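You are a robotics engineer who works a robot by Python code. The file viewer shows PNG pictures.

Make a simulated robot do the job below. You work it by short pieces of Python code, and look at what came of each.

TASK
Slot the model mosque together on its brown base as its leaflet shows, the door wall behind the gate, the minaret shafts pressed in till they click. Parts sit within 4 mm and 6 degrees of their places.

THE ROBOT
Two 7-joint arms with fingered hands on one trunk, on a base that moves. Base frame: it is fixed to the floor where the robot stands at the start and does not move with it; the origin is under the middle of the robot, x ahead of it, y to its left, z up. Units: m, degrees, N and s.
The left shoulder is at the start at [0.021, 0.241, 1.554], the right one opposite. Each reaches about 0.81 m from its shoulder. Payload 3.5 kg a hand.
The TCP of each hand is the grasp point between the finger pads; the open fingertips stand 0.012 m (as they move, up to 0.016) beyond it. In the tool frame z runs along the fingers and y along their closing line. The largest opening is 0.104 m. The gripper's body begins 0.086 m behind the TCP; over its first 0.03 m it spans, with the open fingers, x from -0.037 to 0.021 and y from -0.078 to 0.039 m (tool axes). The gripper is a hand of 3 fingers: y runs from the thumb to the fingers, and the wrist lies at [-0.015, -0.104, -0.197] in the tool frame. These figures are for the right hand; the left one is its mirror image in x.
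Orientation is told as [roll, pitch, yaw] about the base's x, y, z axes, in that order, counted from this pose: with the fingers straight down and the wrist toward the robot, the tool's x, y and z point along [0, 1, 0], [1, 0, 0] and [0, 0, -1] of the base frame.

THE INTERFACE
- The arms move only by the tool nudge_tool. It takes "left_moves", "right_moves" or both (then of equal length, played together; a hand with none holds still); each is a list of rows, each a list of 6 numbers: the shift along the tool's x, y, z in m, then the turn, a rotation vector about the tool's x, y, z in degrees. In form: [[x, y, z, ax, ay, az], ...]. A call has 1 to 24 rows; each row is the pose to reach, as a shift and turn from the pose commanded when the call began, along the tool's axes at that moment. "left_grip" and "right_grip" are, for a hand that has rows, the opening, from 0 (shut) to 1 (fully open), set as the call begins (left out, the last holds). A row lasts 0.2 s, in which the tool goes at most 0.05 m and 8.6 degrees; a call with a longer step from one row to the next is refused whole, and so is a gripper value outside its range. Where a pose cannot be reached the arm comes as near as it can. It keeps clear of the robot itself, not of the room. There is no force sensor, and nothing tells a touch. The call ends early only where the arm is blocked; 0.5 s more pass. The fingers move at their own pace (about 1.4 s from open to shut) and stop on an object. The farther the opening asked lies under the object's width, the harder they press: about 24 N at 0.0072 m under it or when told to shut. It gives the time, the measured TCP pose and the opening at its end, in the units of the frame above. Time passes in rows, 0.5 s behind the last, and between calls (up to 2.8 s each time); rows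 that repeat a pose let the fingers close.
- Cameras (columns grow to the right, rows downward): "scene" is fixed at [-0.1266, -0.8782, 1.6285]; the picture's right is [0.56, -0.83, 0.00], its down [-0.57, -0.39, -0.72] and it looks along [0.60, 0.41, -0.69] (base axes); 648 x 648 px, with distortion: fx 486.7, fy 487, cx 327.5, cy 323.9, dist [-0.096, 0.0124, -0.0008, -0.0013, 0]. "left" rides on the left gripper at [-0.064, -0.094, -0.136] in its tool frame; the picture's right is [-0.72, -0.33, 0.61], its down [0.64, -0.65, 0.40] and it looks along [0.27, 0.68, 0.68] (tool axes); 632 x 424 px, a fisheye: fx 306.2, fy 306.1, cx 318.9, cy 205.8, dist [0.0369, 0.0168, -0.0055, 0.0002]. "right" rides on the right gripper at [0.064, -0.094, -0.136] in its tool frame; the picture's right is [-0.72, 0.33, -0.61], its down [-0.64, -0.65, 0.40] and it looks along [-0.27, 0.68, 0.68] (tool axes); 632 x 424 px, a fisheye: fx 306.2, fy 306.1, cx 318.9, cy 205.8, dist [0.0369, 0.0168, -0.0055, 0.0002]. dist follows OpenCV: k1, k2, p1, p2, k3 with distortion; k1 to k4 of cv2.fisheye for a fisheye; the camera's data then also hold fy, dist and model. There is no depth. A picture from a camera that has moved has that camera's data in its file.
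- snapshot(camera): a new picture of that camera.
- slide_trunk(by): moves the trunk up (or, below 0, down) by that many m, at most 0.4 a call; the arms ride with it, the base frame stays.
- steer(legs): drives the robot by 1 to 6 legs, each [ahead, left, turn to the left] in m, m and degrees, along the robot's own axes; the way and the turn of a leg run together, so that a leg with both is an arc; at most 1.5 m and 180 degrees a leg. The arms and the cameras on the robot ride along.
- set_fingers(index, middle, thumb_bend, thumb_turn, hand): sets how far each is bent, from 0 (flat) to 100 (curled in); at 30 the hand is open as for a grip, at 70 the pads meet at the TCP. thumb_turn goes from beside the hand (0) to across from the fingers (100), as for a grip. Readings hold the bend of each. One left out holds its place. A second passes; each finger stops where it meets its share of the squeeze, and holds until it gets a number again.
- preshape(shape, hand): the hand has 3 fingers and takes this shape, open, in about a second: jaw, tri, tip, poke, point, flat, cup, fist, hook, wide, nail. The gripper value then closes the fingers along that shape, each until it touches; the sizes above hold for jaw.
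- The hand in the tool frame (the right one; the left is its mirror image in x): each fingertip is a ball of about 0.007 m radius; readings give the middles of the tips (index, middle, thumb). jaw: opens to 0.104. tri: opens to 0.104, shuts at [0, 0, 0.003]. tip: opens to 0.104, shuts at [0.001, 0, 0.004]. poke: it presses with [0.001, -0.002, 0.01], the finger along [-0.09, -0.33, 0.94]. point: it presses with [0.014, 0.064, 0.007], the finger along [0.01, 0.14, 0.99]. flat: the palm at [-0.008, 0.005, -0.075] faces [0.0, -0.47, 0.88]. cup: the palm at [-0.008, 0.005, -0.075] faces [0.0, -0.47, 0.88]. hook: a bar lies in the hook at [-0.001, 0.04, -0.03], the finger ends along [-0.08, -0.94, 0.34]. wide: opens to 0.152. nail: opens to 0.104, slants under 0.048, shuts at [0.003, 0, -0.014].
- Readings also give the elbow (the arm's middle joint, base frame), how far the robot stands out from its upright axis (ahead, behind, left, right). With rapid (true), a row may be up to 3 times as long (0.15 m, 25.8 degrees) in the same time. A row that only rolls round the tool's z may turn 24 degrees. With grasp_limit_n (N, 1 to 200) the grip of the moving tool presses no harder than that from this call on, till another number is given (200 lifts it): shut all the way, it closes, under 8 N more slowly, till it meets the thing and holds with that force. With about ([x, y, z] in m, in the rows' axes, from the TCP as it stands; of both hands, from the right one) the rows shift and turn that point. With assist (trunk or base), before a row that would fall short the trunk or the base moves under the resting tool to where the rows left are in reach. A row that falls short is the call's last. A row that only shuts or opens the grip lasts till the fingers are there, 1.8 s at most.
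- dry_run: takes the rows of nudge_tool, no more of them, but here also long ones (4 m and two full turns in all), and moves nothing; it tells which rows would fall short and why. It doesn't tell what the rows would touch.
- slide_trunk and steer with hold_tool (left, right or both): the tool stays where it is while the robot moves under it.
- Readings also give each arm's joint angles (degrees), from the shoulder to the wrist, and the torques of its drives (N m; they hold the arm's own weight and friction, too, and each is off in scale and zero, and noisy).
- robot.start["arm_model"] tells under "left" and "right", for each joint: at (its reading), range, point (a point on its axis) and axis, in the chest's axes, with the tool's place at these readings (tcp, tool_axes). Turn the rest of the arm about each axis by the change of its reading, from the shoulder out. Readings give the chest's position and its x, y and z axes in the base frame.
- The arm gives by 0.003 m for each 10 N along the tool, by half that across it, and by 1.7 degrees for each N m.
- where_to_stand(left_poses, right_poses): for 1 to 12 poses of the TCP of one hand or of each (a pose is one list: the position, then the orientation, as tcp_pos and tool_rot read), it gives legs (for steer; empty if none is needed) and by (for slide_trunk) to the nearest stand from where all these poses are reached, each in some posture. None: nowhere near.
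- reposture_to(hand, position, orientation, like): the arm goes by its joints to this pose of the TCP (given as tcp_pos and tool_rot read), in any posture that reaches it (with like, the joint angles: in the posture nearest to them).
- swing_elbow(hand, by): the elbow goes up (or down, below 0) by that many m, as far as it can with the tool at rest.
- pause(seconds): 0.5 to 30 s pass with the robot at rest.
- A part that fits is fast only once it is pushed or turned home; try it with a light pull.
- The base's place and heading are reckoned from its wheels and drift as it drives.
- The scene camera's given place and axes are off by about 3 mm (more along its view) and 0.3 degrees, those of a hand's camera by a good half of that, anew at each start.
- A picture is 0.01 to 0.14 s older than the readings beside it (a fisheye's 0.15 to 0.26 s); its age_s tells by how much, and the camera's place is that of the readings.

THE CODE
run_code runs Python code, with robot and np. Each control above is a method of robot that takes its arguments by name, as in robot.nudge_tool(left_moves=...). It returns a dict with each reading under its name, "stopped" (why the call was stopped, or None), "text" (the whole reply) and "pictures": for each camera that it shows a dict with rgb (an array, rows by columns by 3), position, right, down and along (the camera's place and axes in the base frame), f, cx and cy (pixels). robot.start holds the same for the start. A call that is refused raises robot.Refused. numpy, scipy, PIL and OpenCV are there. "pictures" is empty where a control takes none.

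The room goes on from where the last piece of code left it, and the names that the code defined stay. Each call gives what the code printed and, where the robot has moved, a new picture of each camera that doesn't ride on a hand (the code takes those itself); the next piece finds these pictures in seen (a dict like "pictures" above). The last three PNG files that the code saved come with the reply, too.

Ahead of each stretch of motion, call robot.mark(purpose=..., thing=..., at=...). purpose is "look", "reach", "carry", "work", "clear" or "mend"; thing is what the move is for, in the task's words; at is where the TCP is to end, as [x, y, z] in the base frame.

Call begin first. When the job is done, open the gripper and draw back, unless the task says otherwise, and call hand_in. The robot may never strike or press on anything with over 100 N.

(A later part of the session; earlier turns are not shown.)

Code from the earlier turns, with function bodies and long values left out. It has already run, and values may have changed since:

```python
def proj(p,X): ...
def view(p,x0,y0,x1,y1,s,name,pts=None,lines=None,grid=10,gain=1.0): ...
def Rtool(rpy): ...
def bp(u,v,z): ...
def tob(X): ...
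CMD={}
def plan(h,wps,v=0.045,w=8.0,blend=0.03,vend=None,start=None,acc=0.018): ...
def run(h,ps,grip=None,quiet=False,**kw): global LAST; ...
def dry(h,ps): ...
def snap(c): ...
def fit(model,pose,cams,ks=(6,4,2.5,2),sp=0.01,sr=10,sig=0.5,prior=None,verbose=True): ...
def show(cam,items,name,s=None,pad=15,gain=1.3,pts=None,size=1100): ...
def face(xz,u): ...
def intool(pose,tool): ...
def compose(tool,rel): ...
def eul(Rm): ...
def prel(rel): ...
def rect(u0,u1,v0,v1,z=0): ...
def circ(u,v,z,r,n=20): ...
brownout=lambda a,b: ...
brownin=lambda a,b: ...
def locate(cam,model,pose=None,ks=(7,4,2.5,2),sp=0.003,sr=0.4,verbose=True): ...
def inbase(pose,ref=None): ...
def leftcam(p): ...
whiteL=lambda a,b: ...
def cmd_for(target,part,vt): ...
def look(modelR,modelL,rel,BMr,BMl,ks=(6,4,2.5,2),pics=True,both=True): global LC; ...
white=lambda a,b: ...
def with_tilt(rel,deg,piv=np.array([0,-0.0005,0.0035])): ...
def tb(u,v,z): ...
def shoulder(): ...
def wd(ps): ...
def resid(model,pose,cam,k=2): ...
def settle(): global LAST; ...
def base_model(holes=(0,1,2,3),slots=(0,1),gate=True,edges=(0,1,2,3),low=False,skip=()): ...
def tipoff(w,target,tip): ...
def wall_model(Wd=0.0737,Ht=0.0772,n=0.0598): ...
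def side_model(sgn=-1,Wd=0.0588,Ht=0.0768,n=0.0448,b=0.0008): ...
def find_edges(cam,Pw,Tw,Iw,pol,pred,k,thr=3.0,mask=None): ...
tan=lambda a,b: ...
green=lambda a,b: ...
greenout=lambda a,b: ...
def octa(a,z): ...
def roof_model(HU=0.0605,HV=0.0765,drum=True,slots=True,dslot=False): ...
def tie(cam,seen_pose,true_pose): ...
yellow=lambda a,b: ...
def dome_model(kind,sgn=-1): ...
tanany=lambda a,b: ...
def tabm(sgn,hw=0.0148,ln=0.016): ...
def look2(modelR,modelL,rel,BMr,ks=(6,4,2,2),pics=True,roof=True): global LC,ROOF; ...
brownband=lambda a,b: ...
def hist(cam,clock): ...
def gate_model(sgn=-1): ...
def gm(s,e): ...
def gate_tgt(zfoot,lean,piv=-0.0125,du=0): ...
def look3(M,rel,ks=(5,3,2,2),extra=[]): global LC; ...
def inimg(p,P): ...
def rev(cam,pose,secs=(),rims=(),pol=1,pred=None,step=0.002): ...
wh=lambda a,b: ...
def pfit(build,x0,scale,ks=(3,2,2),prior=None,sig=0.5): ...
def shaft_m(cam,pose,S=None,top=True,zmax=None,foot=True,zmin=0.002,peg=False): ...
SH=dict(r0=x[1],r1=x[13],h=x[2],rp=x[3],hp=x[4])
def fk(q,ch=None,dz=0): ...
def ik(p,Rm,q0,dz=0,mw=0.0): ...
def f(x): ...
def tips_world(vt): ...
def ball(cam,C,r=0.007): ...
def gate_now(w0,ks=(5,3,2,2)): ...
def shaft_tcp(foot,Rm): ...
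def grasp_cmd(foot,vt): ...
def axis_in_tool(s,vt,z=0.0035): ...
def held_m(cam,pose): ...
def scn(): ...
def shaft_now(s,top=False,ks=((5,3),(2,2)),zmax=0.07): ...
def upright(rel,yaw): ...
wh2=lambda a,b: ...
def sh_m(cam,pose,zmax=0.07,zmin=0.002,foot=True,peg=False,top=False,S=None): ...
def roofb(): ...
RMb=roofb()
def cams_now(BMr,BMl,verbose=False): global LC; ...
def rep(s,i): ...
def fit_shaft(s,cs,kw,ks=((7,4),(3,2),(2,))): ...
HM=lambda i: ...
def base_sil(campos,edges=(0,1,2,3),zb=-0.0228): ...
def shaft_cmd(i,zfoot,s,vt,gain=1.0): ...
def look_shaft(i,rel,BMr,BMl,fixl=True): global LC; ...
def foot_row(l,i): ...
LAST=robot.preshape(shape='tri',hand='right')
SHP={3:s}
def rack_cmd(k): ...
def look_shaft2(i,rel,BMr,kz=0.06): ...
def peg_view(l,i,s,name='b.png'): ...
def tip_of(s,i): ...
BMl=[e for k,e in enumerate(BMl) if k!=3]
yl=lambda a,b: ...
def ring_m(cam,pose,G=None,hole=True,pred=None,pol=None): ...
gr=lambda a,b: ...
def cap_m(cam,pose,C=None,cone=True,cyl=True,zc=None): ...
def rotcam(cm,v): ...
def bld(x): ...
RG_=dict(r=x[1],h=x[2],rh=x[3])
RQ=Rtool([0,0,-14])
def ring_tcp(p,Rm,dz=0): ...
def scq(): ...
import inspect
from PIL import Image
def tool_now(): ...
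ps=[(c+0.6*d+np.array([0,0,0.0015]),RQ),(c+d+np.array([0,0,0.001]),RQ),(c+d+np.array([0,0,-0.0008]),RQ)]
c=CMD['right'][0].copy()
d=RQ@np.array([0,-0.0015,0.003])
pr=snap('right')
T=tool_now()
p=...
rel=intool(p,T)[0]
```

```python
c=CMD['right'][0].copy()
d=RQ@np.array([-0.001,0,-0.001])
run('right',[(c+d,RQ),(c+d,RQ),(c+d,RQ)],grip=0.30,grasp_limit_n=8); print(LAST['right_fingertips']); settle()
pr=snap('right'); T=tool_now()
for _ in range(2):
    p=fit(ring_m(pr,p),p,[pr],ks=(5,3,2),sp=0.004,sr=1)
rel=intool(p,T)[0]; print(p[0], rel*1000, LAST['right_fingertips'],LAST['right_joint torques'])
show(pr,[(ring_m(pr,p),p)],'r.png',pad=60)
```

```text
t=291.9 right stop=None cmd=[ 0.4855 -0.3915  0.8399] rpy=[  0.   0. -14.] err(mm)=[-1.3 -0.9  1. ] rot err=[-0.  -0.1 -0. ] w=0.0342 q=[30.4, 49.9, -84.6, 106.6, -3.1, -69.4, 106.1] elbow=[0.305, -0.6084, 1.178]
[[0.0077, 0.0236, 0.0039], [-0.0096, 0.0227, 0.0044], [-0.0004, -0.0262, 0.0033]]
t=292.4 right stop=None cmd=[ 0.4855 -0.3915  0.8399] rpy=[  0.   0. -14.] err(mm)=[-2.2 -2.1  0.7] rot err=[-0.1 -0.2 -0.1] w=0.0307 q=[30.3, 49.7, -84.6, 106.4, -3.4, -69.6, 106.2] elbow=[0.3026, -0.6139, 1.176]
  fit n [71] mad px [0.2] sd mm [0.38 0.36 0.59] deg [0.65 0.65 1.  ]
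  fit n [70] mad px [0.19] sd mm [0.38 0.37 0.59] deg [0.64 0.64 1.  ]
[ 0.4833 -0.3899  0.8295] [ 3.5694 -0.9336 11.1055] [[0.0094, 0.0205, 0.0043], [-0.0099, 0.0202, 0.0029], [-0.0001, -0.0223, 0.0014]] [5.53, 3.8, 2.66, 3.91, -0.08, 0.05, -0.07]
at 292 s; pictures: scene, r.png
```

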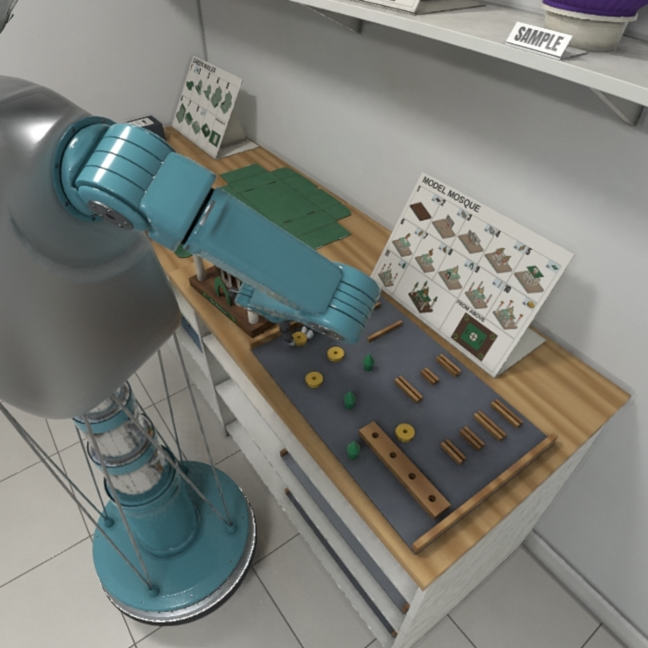

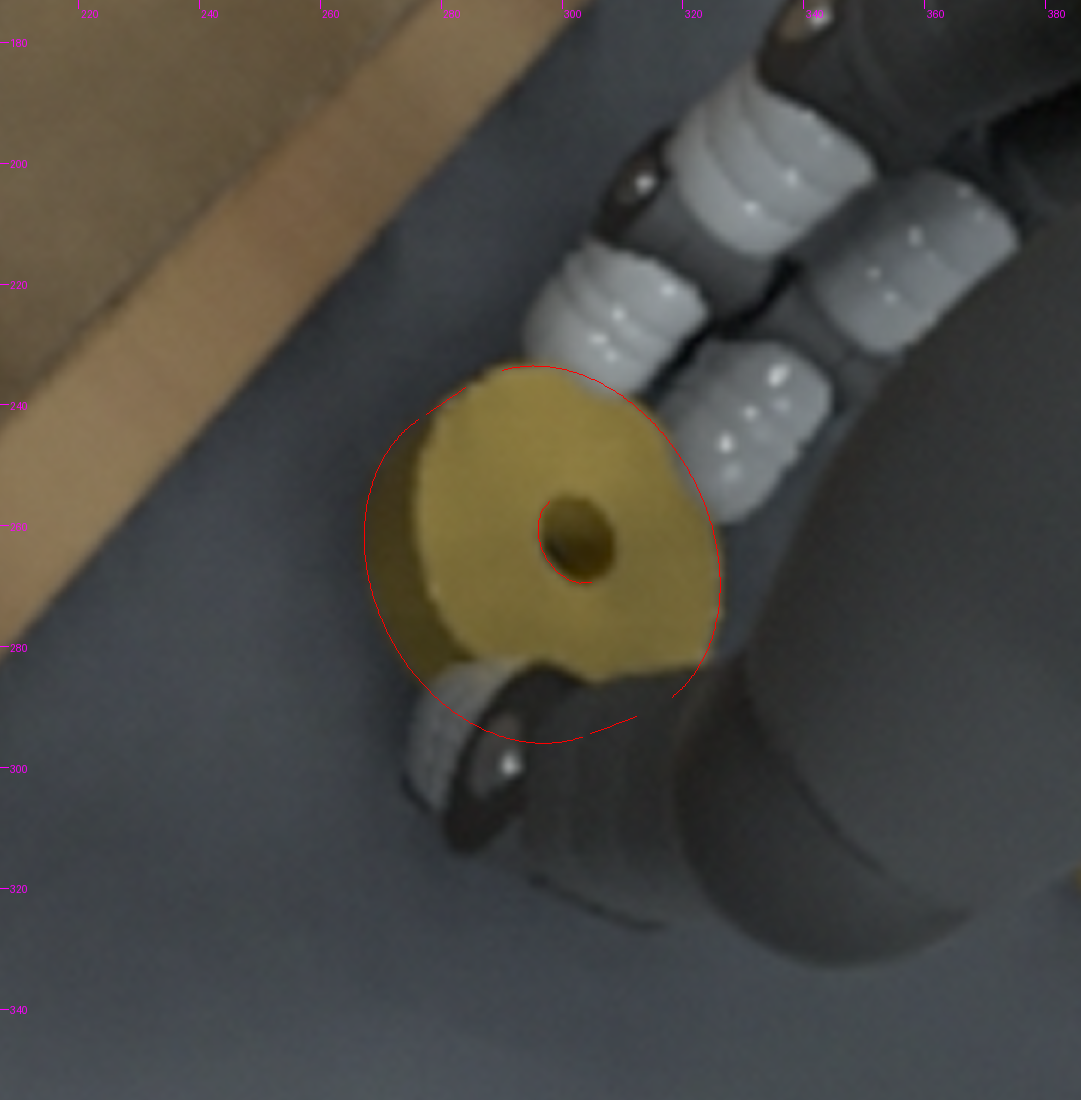

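```python
c=CMD['right'][0].copy()
robot.mark(purpose='carry',thing='balcony ring',at=list(np.round(bp(0.074,0.11,0.121),4)))
run('right',[(c+np.array([0,0,0.003]),RQ),(c+np.array([0,0,0.007]),RQ)]); print(LAST['right_fingertips']); settle()
pr=snap('right'); T0=T; T=tool_now()
p=compose(T,intool(p,T0))
for _ in range(3):
    p=fit(ring_m(pr,p),p,[pr],ks=(6,4,2),sp=0.005,sr=6)
rel=intool(p,T); print(p[0], rel[0]*1000, p[1][:,2], LAST['right_fingertips'],LAST['right_joint torques'])
show(pr,[(ring_m(pr,p),p)],'r.png',pad=60)
```

```text
t=293.3 right stop=None cmd=[ 0.4855 -0.3915  0.8469] rpy=[  0.   0. -14.] err(mm)=[-1.7 -1.4 -1.5] rot err=[-0.1 -0.1 -0.1] w=0.0302 q=[31.9, 50.4, -86.0, 107.9, -2.6, -70.6, 106.6] elbow=[0.3083, -0.6139, 1.1829]
[[0.0094, 0.0205, 0.0043], [-0.0094, 0.0213, 0.0034], [-0.0004, -0.0252, 0.003]]
t=293.8 right stop=None cmd=[ 0.4855 -0.3915  0.8469] rpy=[  0.   0. -14.] err(mm)=[-1.5 -1.5 -1.4] rot err=[-0.1 -0.1 -0.1] w=0.0302 q=[31.9, 50.4, -86.0, 107.9, -2.6, -70.5, 106.6] elbow=[0.3083, -0.6139, 1.1829]
  fit n [78] mad px [0.12] sd mm [0.41 0.38 0.65] deg [0.78 0.71 5.98]
  fit n [78] mad px [0.12] sd mm [0.41 0.38 0.64] deg [0.77 0.71 6.  ]
  fit n [79] mad px [0.13] sd mm [0.41 0.38 0.64] deg [0.77 0.71 5.99]
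[ 0.4832 -0.3883  0.8358] [ 4.4212 -1.9604  9.6951] [ 0.0202 -0.0014  0.9998] [[0.0094, 0.0205, 0.0043], [-0.0094, 0.0213, 0.0034], [-0.0004, -0.0252, 0.003]] [6.42, 3.94, 3.32, 3.89, -0.53, -0.15, 0.0]
at 294 s; pictures: scene, r.png
```

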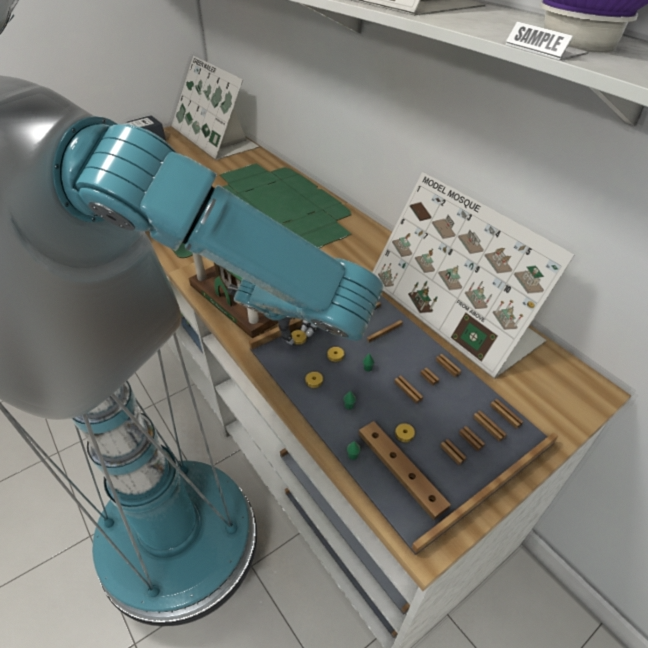

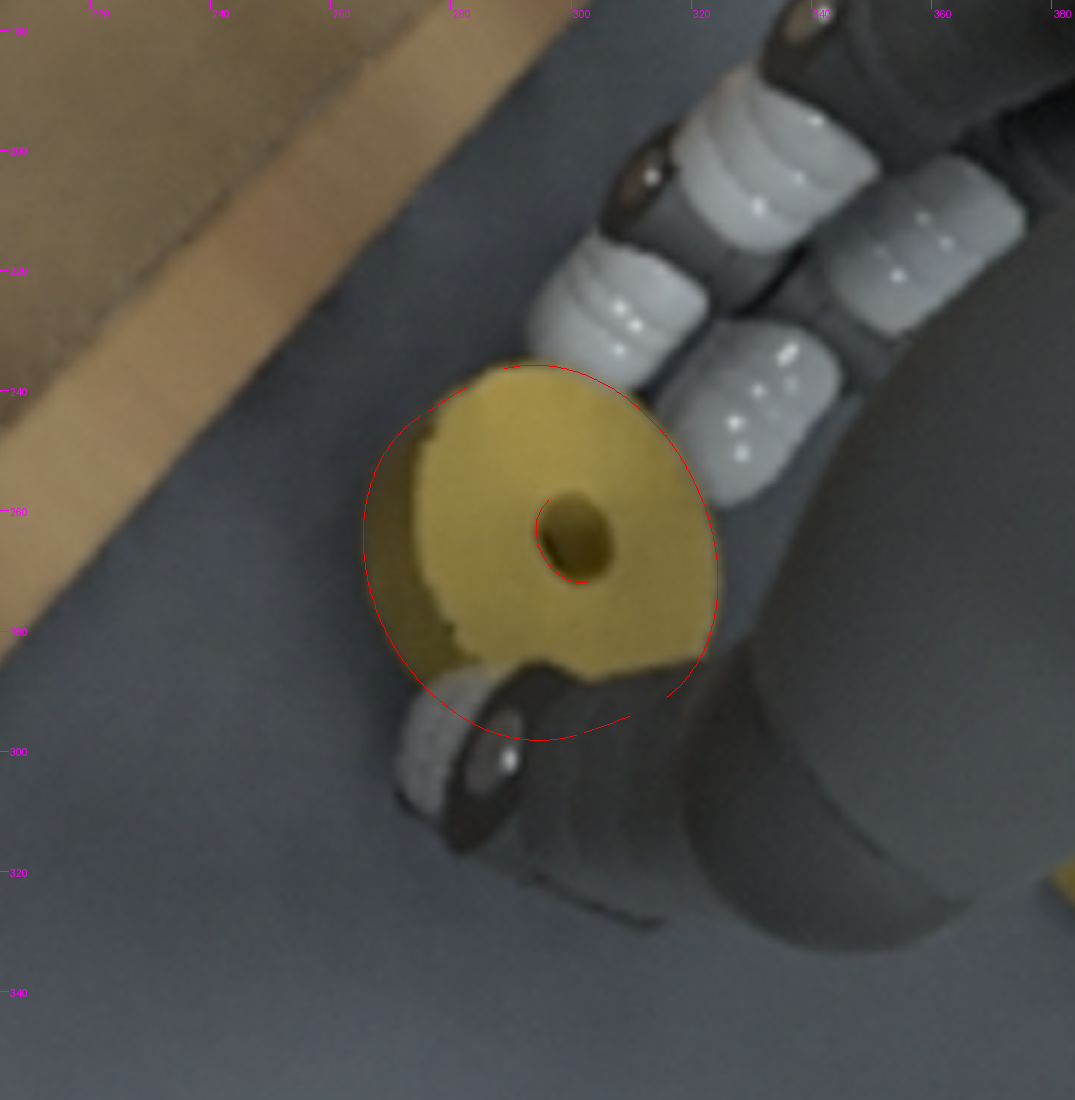

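```python
def ring_now(name='r.png',sr=6,pad=60,quiet=False):
    global p,T,pr
    pr=snap('right'); T0=T; T=tool_now()
    p=compose(T,intool(p,T0))
    for _ in range(3):
        p=fit(ring_m(pr,p),p,[pr],ks=(6,4,2),sp=0.005,sr=sr,verbose=False)
    rel=intool(p,T); print('ring',p[0],'in tool', rel[0]*1000,'axis in tool',np.degrees(rel[1][:2,2]).round(1),'world tilt',np.degrees(p[1][:2,2]).round(1), LAST['right_fingertips'],LAST['right_width'])
    if name: show(pr,[(ring_m(pr,p),p)],name,pad=pad)
    return rel
c=CMD['right'][0].copy()
run('right',[(c+np.array([0,0,0.002]),RQ),(c+np.array([0,0,0.004]),RQ),(c+np.array([0,0,0.006]),RQ)],grip=0.262,grasp_limit_n=8); print(LAST['right_fingertips']); settle()
rel=ring_now()
```

```text
t=294.9 right stop=None cmd=[ 0.4855 -0.3915  0.8529] rpy=[  0.   0. -14.] err(mm)=[-1.  -0.5 -1.3] rot err=[-0.1 -0.2 -0.1] w=0.0287 q=[32.2, 51.0, -85.7, 109.3, -2.1, -71.4, 106.2] elbow=[0.3087, -0.6152, 1.1858]
[[0.0084, 0.0205, 0.0038], [-0.0092, 0.0191, 0.0037], [0.0007, -0.0241, 0.0029]]
t=295.4 right stop=None cmd=[ 0.4855 -0.3915  0.8529] rpy=[  0.   0. -14.] err(mm)=[-1.1 -0.7 -1.5] rot err=[-0.1 -0.1 -0.1] w=0.0284 q=[32.2, 51.0, -85.7, 109.3, -2.1, -71.4, 106.2] elbow=[0.3087, -0.6152, 1.1858]
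ring [ 0.4819 -0.3871  0.8419] in tool [ 4.3573 -3.7342  9.447 ] axis in tool [-1.6  2.6] world tilt [ 2.1 -2.1] [[0.0085, 0.021, 0.0038], [-0.0092, 0.0191, 0.0037], [-0.0003, -0.0229, 0.0033]] 0.0284
at 295 s; pictures: scene, r.png
```

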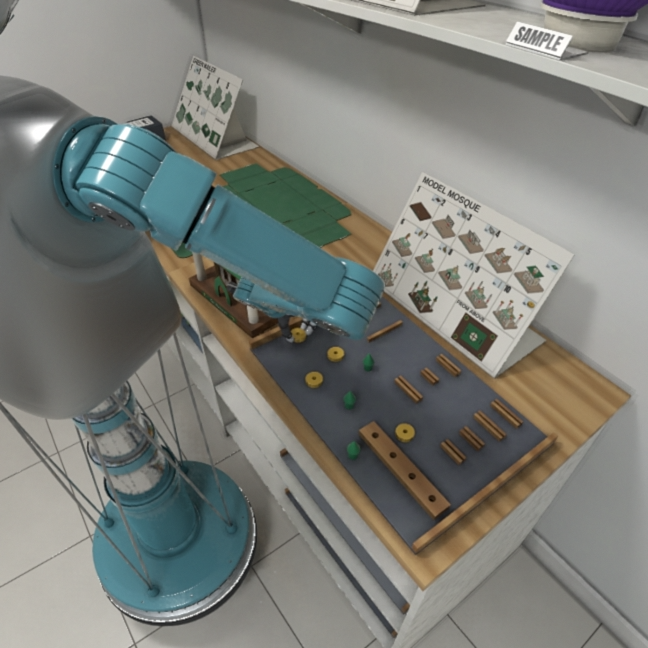

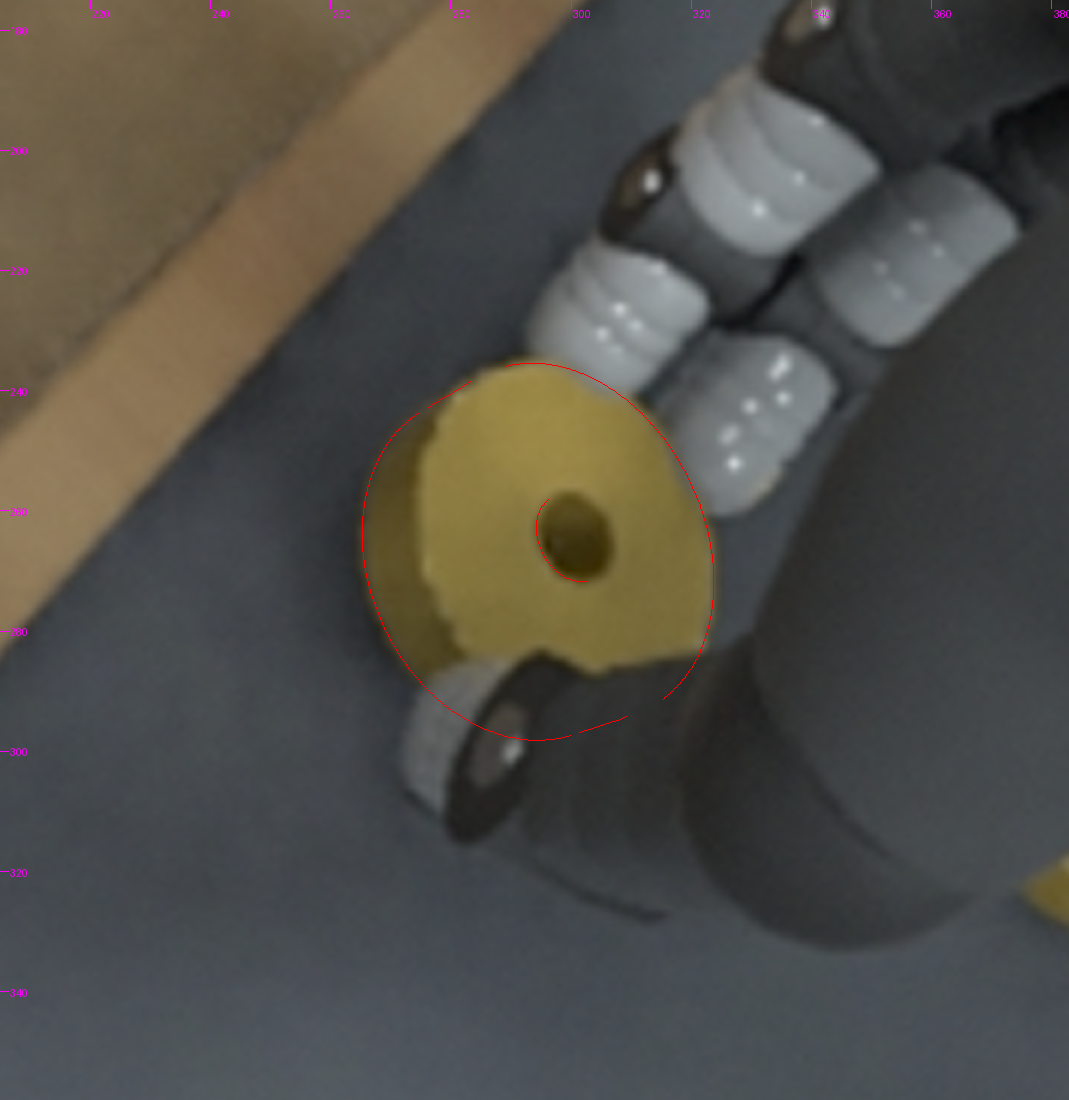

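```python
print(SHP, SH)
for i in range(4):
    o,Rm=SHP[i]
    print(i, tob(o)*1000 if np.linalg.norm(o)>0.5 else o*1000, Rm[:,2])
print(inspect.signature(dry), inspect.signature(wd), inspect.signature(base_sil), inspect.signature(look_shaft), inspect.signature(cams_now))
rel_avg=(np.array([0.0043,-0.003,0.0097]), rel[1])
Rh=upright(rel,0); print(Rh, Rtool([0,0,0]))
```

```text
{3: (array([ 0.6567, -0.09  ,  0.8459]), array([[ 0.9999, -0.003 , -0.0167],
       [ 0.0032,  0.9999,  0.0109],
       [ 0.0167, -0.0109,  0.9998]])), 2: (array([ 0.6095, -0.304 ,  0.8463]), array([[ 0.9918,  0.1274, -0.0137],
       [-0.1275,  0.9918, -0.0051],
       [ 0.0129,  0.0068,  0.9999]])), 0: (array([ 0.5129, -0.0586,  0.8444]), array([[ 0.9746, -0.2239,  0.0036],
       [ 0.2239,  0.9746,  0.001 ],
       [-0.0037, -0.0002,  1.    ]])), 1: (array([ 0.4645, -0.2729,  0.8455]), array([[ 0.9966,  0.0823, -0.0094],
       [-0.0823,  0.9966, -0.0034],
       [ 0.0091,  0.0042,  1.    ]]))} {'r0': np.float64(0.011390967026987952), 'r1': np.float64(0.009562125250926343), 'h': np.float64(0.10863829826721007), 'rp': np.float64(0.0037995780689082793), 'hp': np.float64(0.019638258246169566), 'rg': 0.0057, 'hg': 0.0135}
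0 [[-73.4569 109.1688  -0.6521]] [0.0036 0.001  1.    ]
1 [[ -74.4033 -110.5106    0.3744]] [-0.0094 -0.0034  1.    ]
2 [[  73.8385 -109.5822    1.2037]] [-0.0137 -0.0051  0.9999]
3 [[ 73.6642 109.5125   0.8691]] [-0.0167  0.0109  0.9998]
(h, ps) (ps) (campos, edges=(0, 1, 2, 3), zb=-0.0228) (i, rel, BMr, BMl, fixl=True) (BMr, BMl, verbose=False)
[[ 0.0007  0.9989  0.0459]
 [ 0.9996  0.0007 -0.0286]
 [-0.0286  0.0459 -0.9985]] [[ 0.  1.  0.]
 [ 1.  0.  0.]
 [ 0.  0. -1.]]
at 295 s; pictures: none, as the robot has not moved
```

```python
def shoulder(i): 
    o,Rm=SHP[i]; return o+Rm[:,2]*SH['h']
def half(Ra,Rb,f):
    from scipy.spatial.transform import Rotation as Rot_
    return Rot_.from_rotvec(f*Rot_.from_matrix(Rb@Ra.T).as_rotvec()).as_matrix()@Ra
R0=Rtool([0,0,0]); Rh=half(R0,upright(rel,0),0.6)
hov=shoulder(3)+np.array([0,0,0.028])-Rh@rel_avg[0]
c=CMD['right'][0].copy()
wps=[(c+np.array([0.002,-0.004,0.06]),RQ,0.03),(tb(0.625,-0.20,0.985),RQ),(bp(0.10,-0.11,0.172),Rtool([0,0,-10])),(bp(0.102,0.0,0.172),half(RQ,Rh,0.7)),(hov+np.array([0,0,0.012]),Rh),(hov,Rh,0.008)]
ps=plan('right',wps,v=0.04)
print(len(ps),wd(ps)); dry('right',ps)
for q in ps: print(tob(q[0])[0].round(3), end=' ')
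```

```text
Traceback (most recent call last):
  File "code189", line 12, in <module>
    print(len(ps),wd(ps)); dry('right',ps)
                  ~~^^^^
  File "code35", line 5, in wd
    def wd(ps): return np.array([np.linalg.norm(p+Rm@[-0.015,-0.104,-0.197]-shoulder()) for p,Rm in ps]).round(2)
                                                                            ~~~~~~~~^^
TypeError: shoulder() missing 1 required positional argument: 'i'
at 295 s; pictures: none, as the robot has not moved
```

```python
def sh_top(i): 
    o,Rm=SHP[i]; return o+Rm[:,2]*SH['h']
am=robot.start['arm_model']['right']; print(am if not isinstance(am,dict) else {k:am[k] for k in am})
print(LAST['chest position'],LAST['chest axes'], tb(0.31,-0.325,1.368))
```

```text
{'at': [-30.77, 16.68, 67.07, 100.5, 65.84, -78.95, -56.15], 'range': [[-66.0, 170.0], [-23.0, 147.0], [-147.0, 147.0], [2.0, 144.0], [-164.0, 164.0], [-115.0, 115.0], [-172.0, 172.0]], 'point': [[0.02, -0.1735, 0.0], [0.02, -0.2405, 0.0], [-0.0243, -0.2665, -0.0745], [-0.1143, -0.3524, -0.2475], [-0.0765, -0.4378, -0.2548], [0.0279, -0.5921, -0.2212], [0.0611, -0.5921, -0.265]], 'axis': [[0.0, -1.0, 0.0], [-0.8593, 0.0, 0.5115], [-0.49, -0.287, -0.8231], [-0.7341, -0.3733, 0.5672], [0.5515, -0.8151, 0.1774], [-0.6619, -0.557, -0.5016], [0.604, 0.0, -0.797]], 'slides': [False, False, False, False, False, False, False], 'tcp': [0.1329, -0.577, -0.4181], 'tool_axes': [[0.0, 1.0, 0.0001], [1.0, 0.0, 0.0027], [0.0027, 0.0001, -1.0]]}
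[0.1171, -0.1807, 1.3689] [[0.9897, 0.1392, -0.0341], [-0.1393, 0.9903, 0.0], [0.0338, 0.0048, 0.9994]] [ 0.1708 -0.4154  1.368 ]
at 295 s; pictures: none, as the robot has not moved
```

```python
def shoulder():
    return np.array(LAST['chest position'])+np.array(LAST['chest axes']).T@np.array([0.02,-0.2405,0])
print(shoulder())
ps=plan('right',wps,v=0.04)
print(len(ps),wd(ps)); dry('right',ps)
for q in ps: print(tob(q[0])[0].round(3), end=' ')
```

```text
[ 0.1704 -0.4161  1.3682]
16 [0.37 0.35 0.32 0.31 0.32 0.34 0.36 0.39 0.41 0.43 0.45 0.47 0.49 0.51 0.52 0.52]
every row is in reach
right fingertips at the last pose, as now bent (base frame): [[0.676, -0.085, 0.987], [0.674, -0.103, 0.987], [0.632, -0.094, 0.987]]
[-0.028 -0.223  0.024] [-0.026 -0.225  0.053] [-0.018 -0.229  0.089] [-0.005 -0.234  0.124] [ 0.018 -0.215  0.146] [ 0.041 -0.185  0.153] [ 0.064 -0.156  0.16 ] [ 0.087 -0.126  0.168] [ 0.1   -0.091  0.172] [ 0.101 -0.053  0.172] [ 0.101 -0.015  0.172] [0.096 0.023 0.169] [0.087 0.059 0.165] [0.079 0.092 0.161] [0.075 0.107 0.155] [0.075 0.107 0.147]
at 295 s; pictures: scene
```

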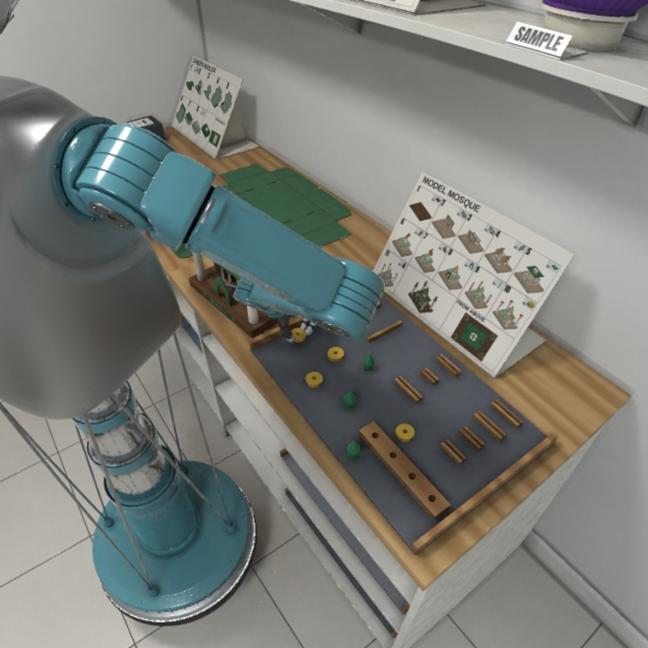

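```python
robot.mark(purpose='carry',thing='balcony ring',at=[float(x) for x in np.round(hov-np.array([0,0,0.028]),4)])
run('right',ps); settle()
rel=ring_now(pad=110)
pl=snap('left'); Image.fromarray(pl['rgb']).resize((1264,848),Image.LANCZOS).save('l.png')
```

```text
t=299.1 right stop=None cmd=[ 0.6576 -0.093   0.9924] rpy=[-1.  -1.6  0. ] err(mm)=[-1.7  1.6 -0.8] rot err=[-0.   0.1 -0. ] w=0.0271 q=[61.9, 0.9, -79.3, 64.7, 21.0, -75.1, 76.4] elbow=[0.4298, -0.3566, 1.2223]
t=299.6 right stop=None cmd=[ 0.6576 -0.093   0.9924] rpy=[-1.  -1.6  0. ] err(mm)=[-1.8  1.4 -0.8] rot err=[-0.   0.1 -0. ] w=0.0284 q=[61.8, 0.9, -79.3, 64.8, 21.0, -75.1, 76.5] elbow=[0.4298, -0.3566, 1.2223]
ring [ 0.6482 -0.0872  0.985 ] in tool [ 4.4923 -7.7516  6.3323] axis in tool [2.5 7.1] world tilt [5.6 3.5] [[0.008, 0.0193, 0.0042], [-0.0089, 0.0188, 0.0033], [0.0011, -0.0247, 0.0023]] 0.0284
at 300 s; pictures: scene, r.png, l.png
```

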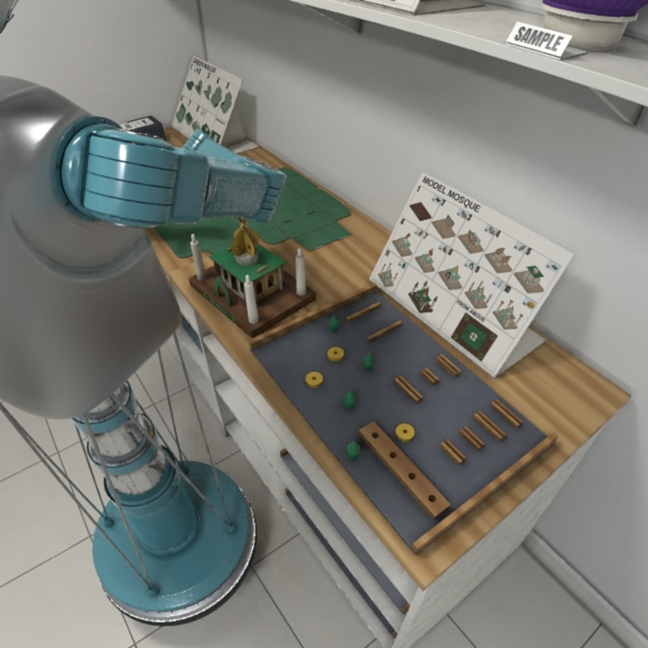

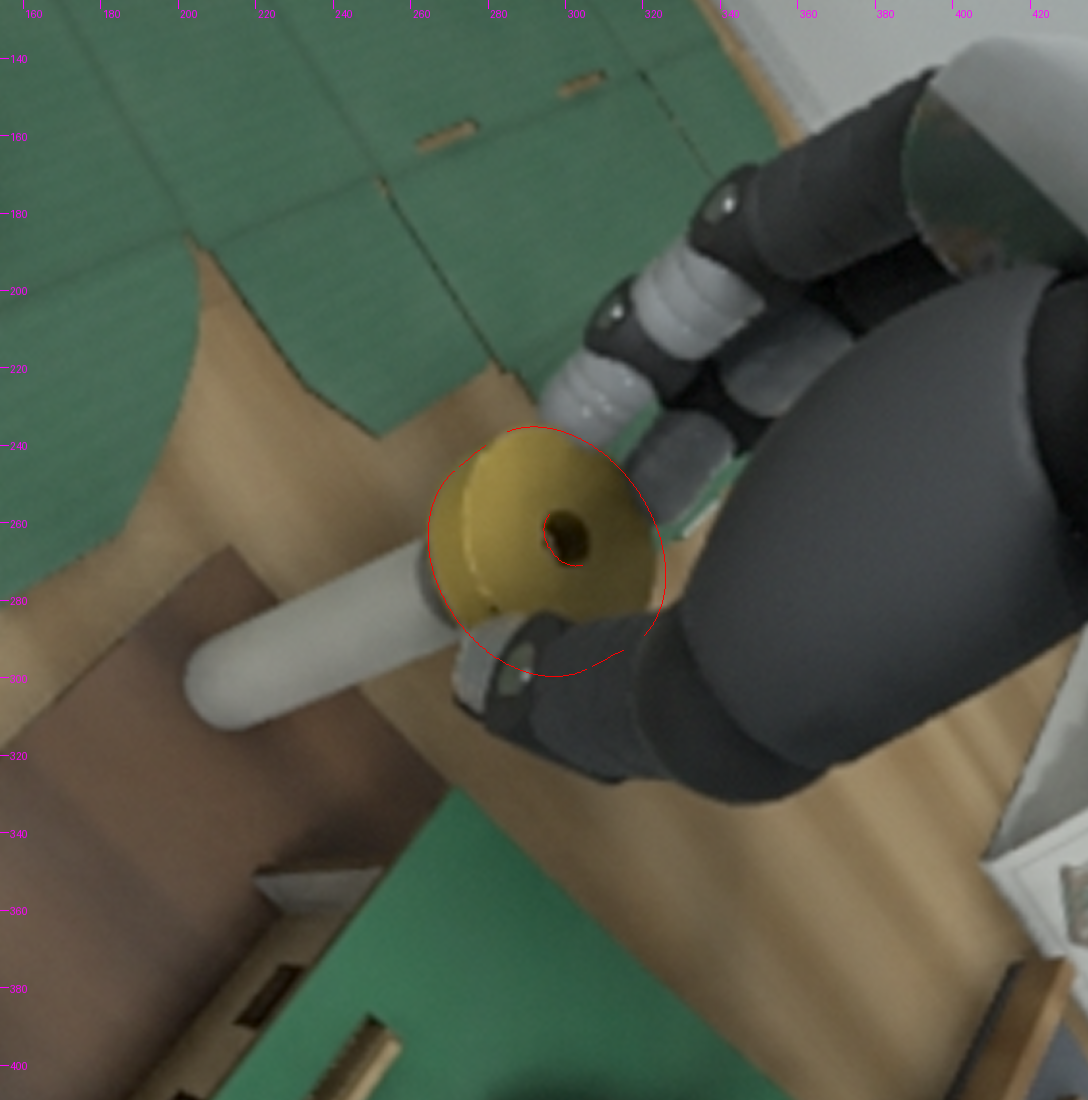

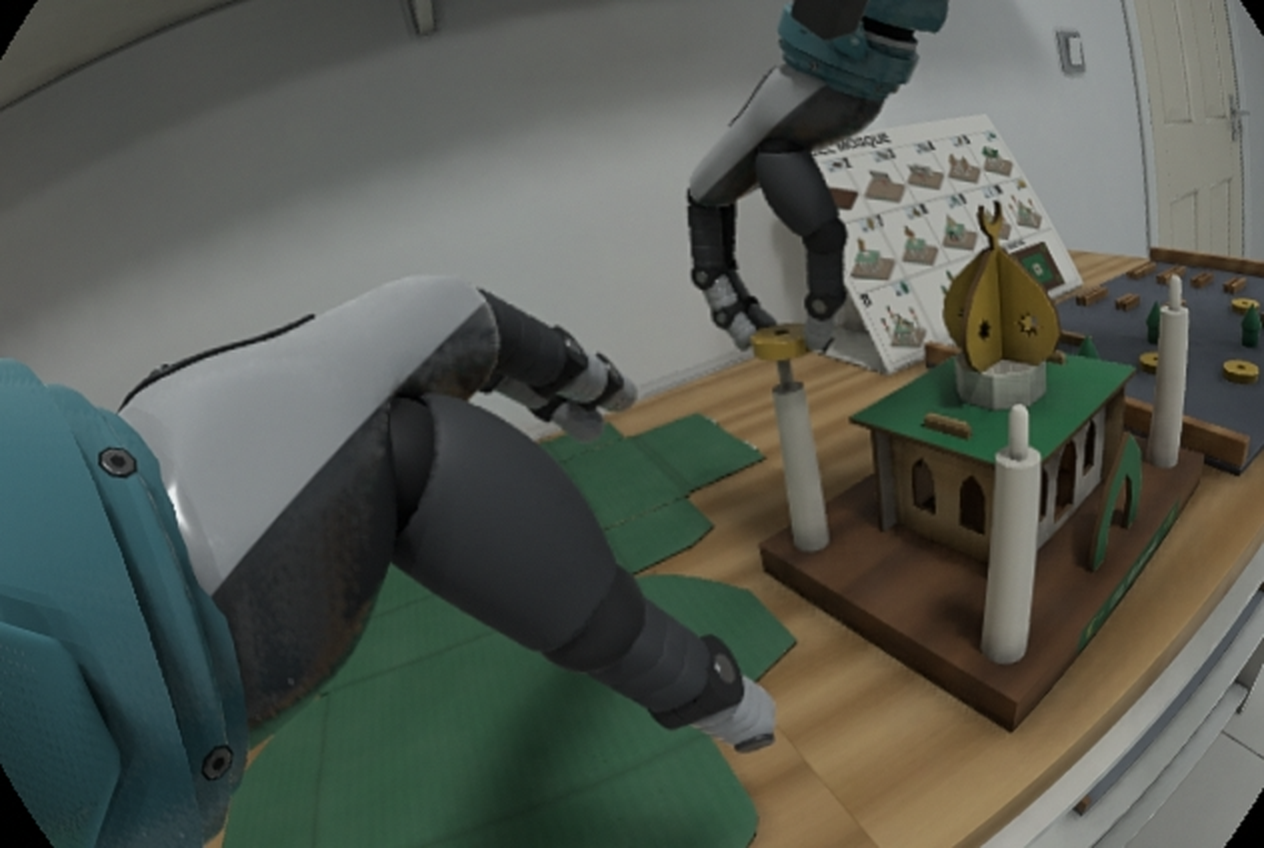

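```python
def ychan(cam):
    c=dict(cam); a=cam['rgb'].astype(float)
    y=np.clip((a[...,0]-a[...,2])/(a[...,0]+a[...,2]+20)*400+80,0,255)
    c['rgb']=np.repeat(y[...,None],3,2).astype(np.uint8)
    for k in list(c.keys()):
        if k.startswith('_'): c.pop(k)
    return c
print(pr.keys())
L=leftcam(pl); print(type(L), L.keys() if isinstance(L,dict) else None)
a=view(pl,370,150,420,205,14,'l.png',gain=1.5)
a=view(ychan(pr),250,220,340,310,10,'r.png')
a=view(pr,250,220,340,310,10,'r2.png',gain=1.5)
m=ring_m(pr,p); print(type(m), len(m)); print(m[0] if isinstance(m,list) else m.keys())
```

```text
dict_keys(['position', 'right', 'down', 'along', 'f', 'cx', 'cy', 'fy', 'dist', 'model', 'age_s', 'rgb', 'r', 'cmd', '_f'])
<class 'dict'> dict_keys(['position', 'right', 'down', 'along', 'f', 'cx', 'cy', 'fy', 'dist', 'model', 'age_s', 'rgb', 'r', 'cmd'])
<class 'list'> 5
{'P': array([[-0.0136, -0.0111,  0.0015],
       [-0.0136, -0.0111,  0.003 ],
       [-0.0136, -0.0111,  0.0046],
       [-0.0136, -0.0111,  0.0061],
       [-0.0136, -0.0111,  0.0077]]), 'T': array([[0., 0., 1.],
       [0., 0., 1.],
       [0., 0., 1.],
       [0., 0., 1.],
       [0., 0., 1.]]), 'I': array([[ 0.7755,  0.6313, -0.    ],
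       [ 0.7755,  0.6313, -0.    ],
       [ 0.7755,  0.6313, -0.    ],
       [ 0.7755,  0.6313, -0.    ],
       [ 0.7755,  0.6313, -0.    ]]), 'pol': [0.5, 0.4, -0.9], 'pred': <function <lambda> at 0x7f537033c4a0>, 'line': array([[-0.0136, -0.0111,  0.001 ],
       [-0.0136, -0.0111,  0.0082]])}
at 300 s; pictures: l.png, r.png, r2.png
```

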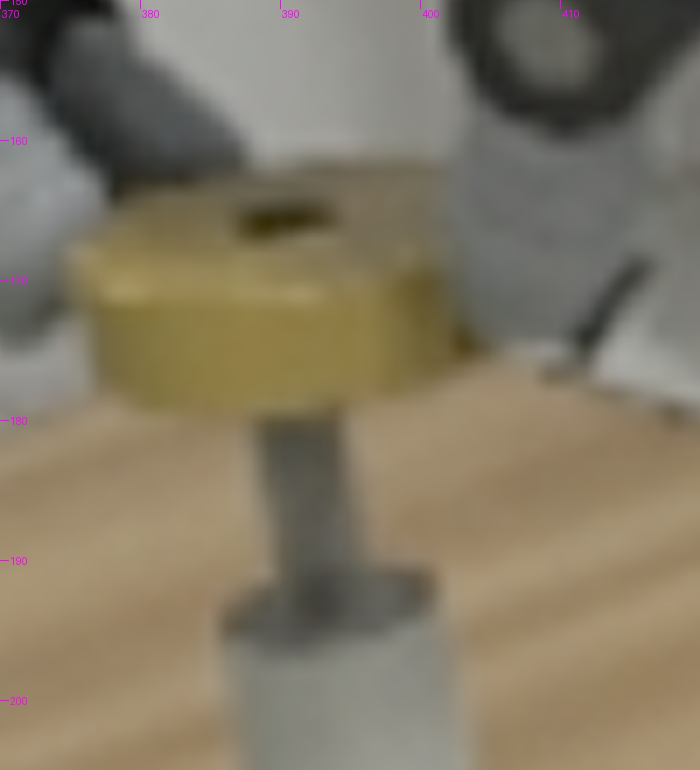

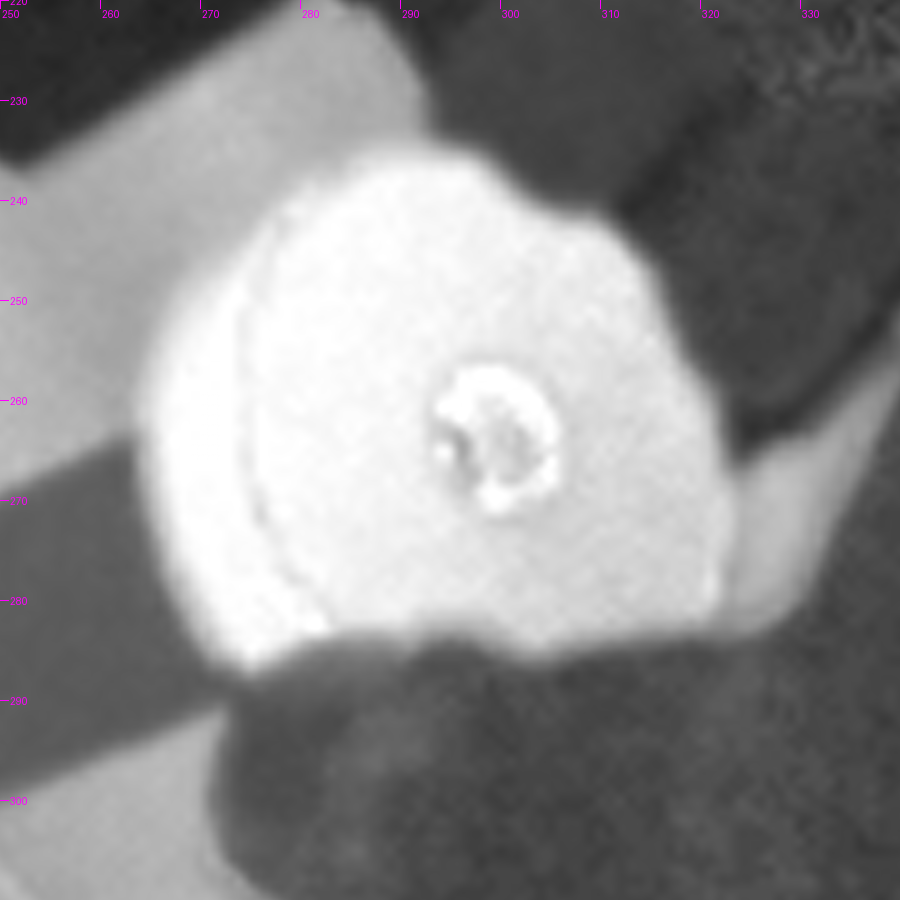

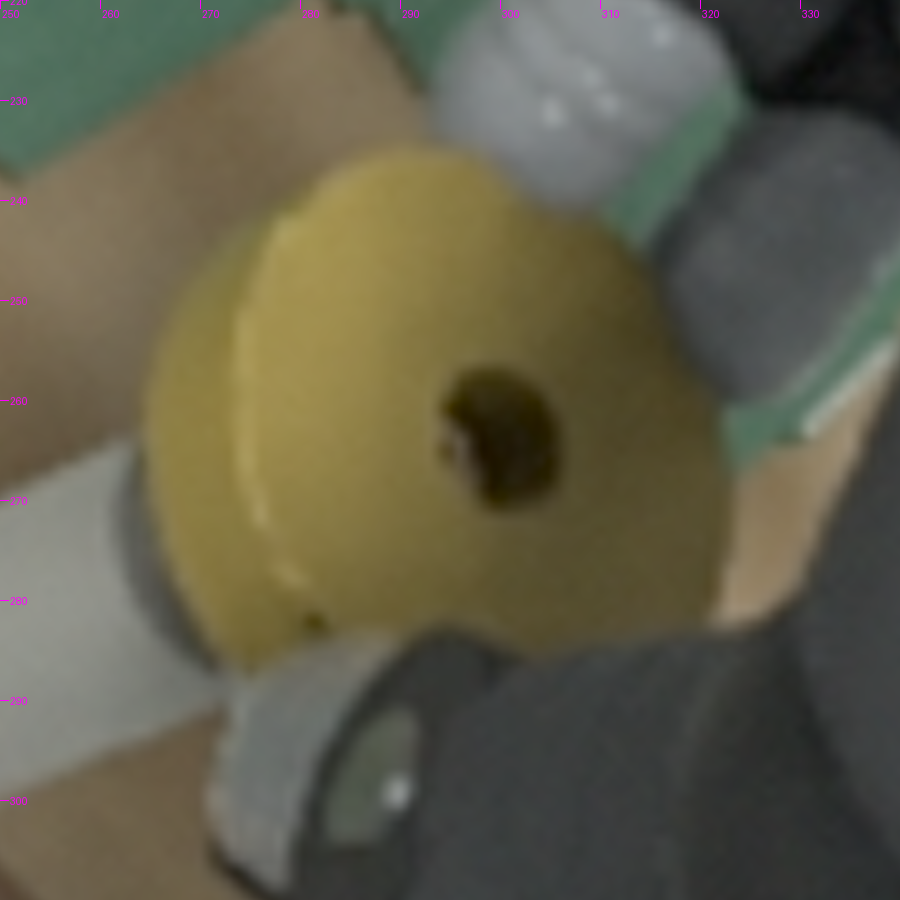

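```python
def hole_m(G=RG_,a0=0,a1=360,pol=1):
    rh=[G[k] for k in G if k in('rh','ri','hole','r_in')]
    rh=rh[0] if rh else 0.0043
    a=np.radians(np.arange(a0,a1,12.)); 
    P=np.c_[rh*np.cos(a),rh*np.sin(a),np.full(len(a),G['h'])]
    return [dict(P=P,T=np.c_[-np.sin(a),np.cos(a),0*a],I=np.c_[np.cos(a),np.sin(a),0*a],pol=pol,pred=None,line=np.r_[P,P[:1]])]
print(RG_)
BMr=base_sil(pr['position'],(1,2))+RMb
out=cams_now(BMr,BMl,verbose=True); print(type(out),len(out),[type(o) for o in out])
```

```text
{'r': np.float64(0.01755773602268875), 'h': np.float64(0.009198270272009515), 'rh': np.float64(0.004318381831340389)}
  fit n [117] mad px [0.06] sd mm [0.54 0.25 1.28] deg [0.2  0.11 0.07]
   model seen off by [ 1.34 -1.    1.21] [0.22 0.13 0.07]
  fit n [193] mad px [0.09] sd mm [0.21 0.29 0.18] deg [0.08 0.07 0.09]
   model seen off by [-0.21  0.16  0.03] [-0.    0.   -0.09]
tool err [-3.56 -0.06 -2.83] [-0.22 -0.13 -0.07]
<class 'tuple'> 3 [<class 'dict'>, <class 'dict'>, <class 'tuple'>]
at 300 s; pictures: none, as the robot has not moved
```

```python
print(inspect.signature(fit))
cr,cl,vt=out
def ring_fit(cams,p0,sp=0.004,sr=5,verbose=True,holes=None):
    q=p0
    for it in range(3):
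        ms=[];cs=[]
        for k,c in enumerate(cams):
            ms.append(ring_m(c,q,hole=False,pol=1)); cs.append(c.setdefault('_y',None) or c.__setitem__('_y',ychan(c)) or c['_y'])
            if holes is None or holes[k]: ms.append(hole_m()); cs.append(c)
        q=fit(ms,q,cs,ks=(4,2.5,2) if it==0 else (2,1.5),sp=sp,sr=sr,prior=p0,verbose=verbose and it==2)
    return q
p0=compose(vt,(rel_avg[0],np.eye(3)@RQ.T@np.eye(3)))
p0=(p0[0],np.eye(3))
try:
    q=ring_fit([cr,cl],p0,holes=[1,0])
except Exception as e:
    import traceback; traceback.print_exc()
print(q[0],np.degrees(q[1][:2,2]), intool(q,vt)[0]*1000)
s=SHP[3]
for it in range(2):
    s=fit([sh_m(cr,s,zmax=0.09),sh_m(cl,s,zmax=0.105,top=True)],s,[cr,cl],ks=(3,2),sp=0.001,sr=1,prior=SHP[3])
print(tob(s[0])*1000,np.degrees(s[1][:2,2]))
top_=s[0]+s[1][:,2]*SH['h']
print('ring - shoulder', (q[0]-top_)*1000)
a=show(cr,[(ring_m(cr,q)+hole_m(),q),(sh_m(cr,s,zmax=0.105,top=True),s)],'r.png',pad=15)
b=show(cl,[(ring_m(cl,q)+hole_m(),q),(sh_m(cl,s,zmax=0.105,top=True,zmin=0.08,foot=False),s)],'l.png',pad=10,size=800)
```

```text
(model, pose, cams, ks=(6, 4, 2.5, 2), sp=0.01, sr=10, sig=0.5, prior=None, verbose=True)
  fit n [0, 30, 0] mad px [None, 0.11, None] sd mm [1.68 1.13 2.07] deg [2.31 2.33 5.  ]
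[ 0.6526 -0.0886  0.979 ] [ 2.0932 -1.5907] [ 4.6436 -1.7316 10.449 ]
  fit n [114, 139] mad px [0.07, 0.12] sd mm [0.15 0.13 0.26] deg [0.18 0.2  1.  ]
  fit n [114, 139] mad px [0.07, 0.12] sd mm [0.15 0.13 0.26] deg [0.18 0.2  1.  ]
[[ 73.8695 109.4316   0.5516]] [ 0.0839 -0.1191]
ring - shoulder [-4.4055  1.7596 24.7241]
at 300 s; pictures: r.png, l.png
```

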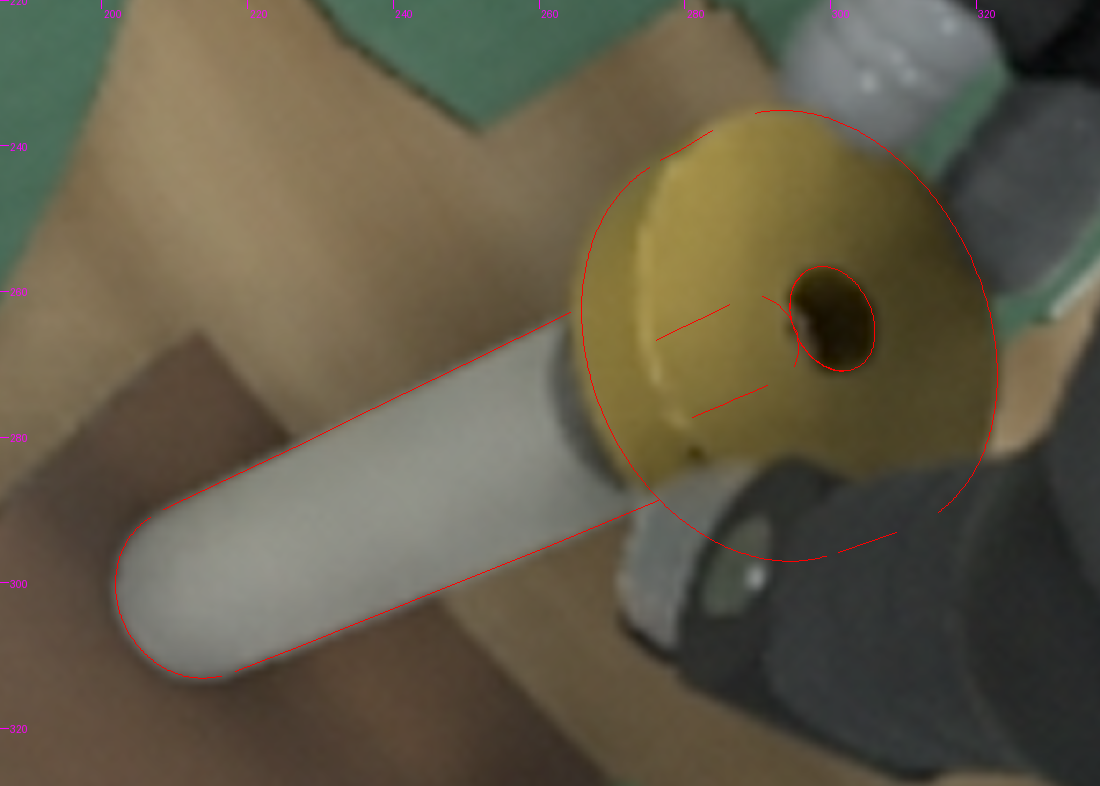

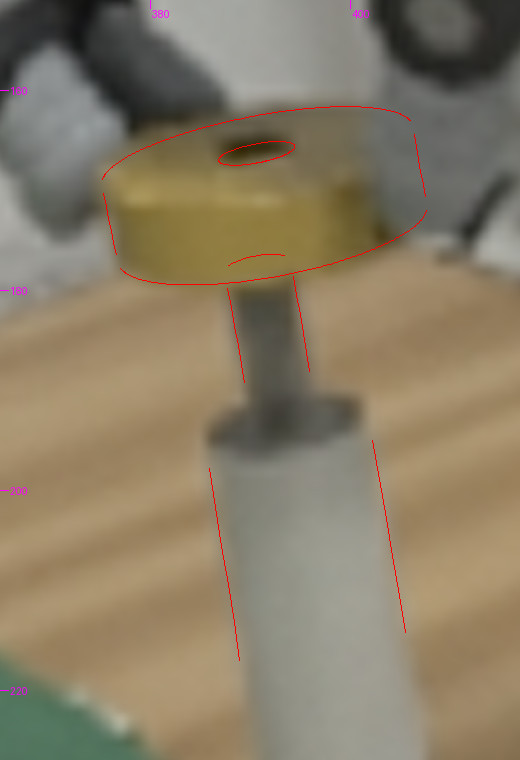

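```python
from scipy.ndimage import map_coordinates
def keep_inside(ms,cam,pose,img,thr,d=0.0013):
    out=[]
    for e in ms:
        e=dict(e)
        Pw=pose[0]+(e['P']+d*e['I'])@pose[1].T
        uv=np.array(proj(cam,Pw)).reshape(-1,2)
        val=map_coordinates(img.astype(float),[uv[:,1],uv[:,0]],order=1,mode='nearest')
        k=val>thr
        if k.sum()<2: continue
        for f in ('P','T','I'): e[f]=e[f][k]
        e['pred']=None; out.append(e)
    return out
def ring_fit(cams,p0,sp=0.004,sr=5,verbose=True,holes=None):
    q=p0; ys=[ychan(c) for c in cams]
    for it in range(4):
        ms=[];cs=[]
        for k,c in enumerate(cams):
            dist=np.linalg.norm(c['position']-q[0])
            m=keep_inside(ring_m(c,q,hole=False,pol=1),c,q,ys[k]['rgb'][...,0],185,d=1.8*dist/c['f'])
            if m: ms.append(m); cs.append(ys[k])
            if holes is None or holes[k]: ms.append(hole_m()); cs.append(c)
        q=fit(ms,q,cs,ks=(4,2.5,2) if it==0 else (2,1.5),sp=sp,sr=sr,prior=p0,verbose=verbose and it==3)
    return q
q=ring_fit([cr,cl],p0,holes=[1,0])
print(q[0],np.degrees(q[1][:2,2]), intool(q,vt)[0]*1000)
print('ring - shoulder', (q[0]-top_)*1000)
a=show(cr,[(ring_m(cr,q)+hole_m(),q)],'r.png',pad=15,size=800)
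b=show(cl,[(ring_m(cl,q)+hole_m(),q),(sh_m(cl,s,zmax=0.105,top=True,zmin=0.08,foot=False),s)],'l.png',pad=10,size=800)
```

```text
fit n [51, 29, 37] mad px [0.36, 0.34, 0.19] sd mm [0.18 0.11 0.21] deg [0.63 0.59 4.03]
[ 0.6522 -0.0882  0.9796] [-0.8567 -0.2085] [ 5.0173 -2.1049  9.8366]
ring - shoulder [-4.7964  2.1463 25.3171]
at 300 s; pictures: r.png, l.png
```

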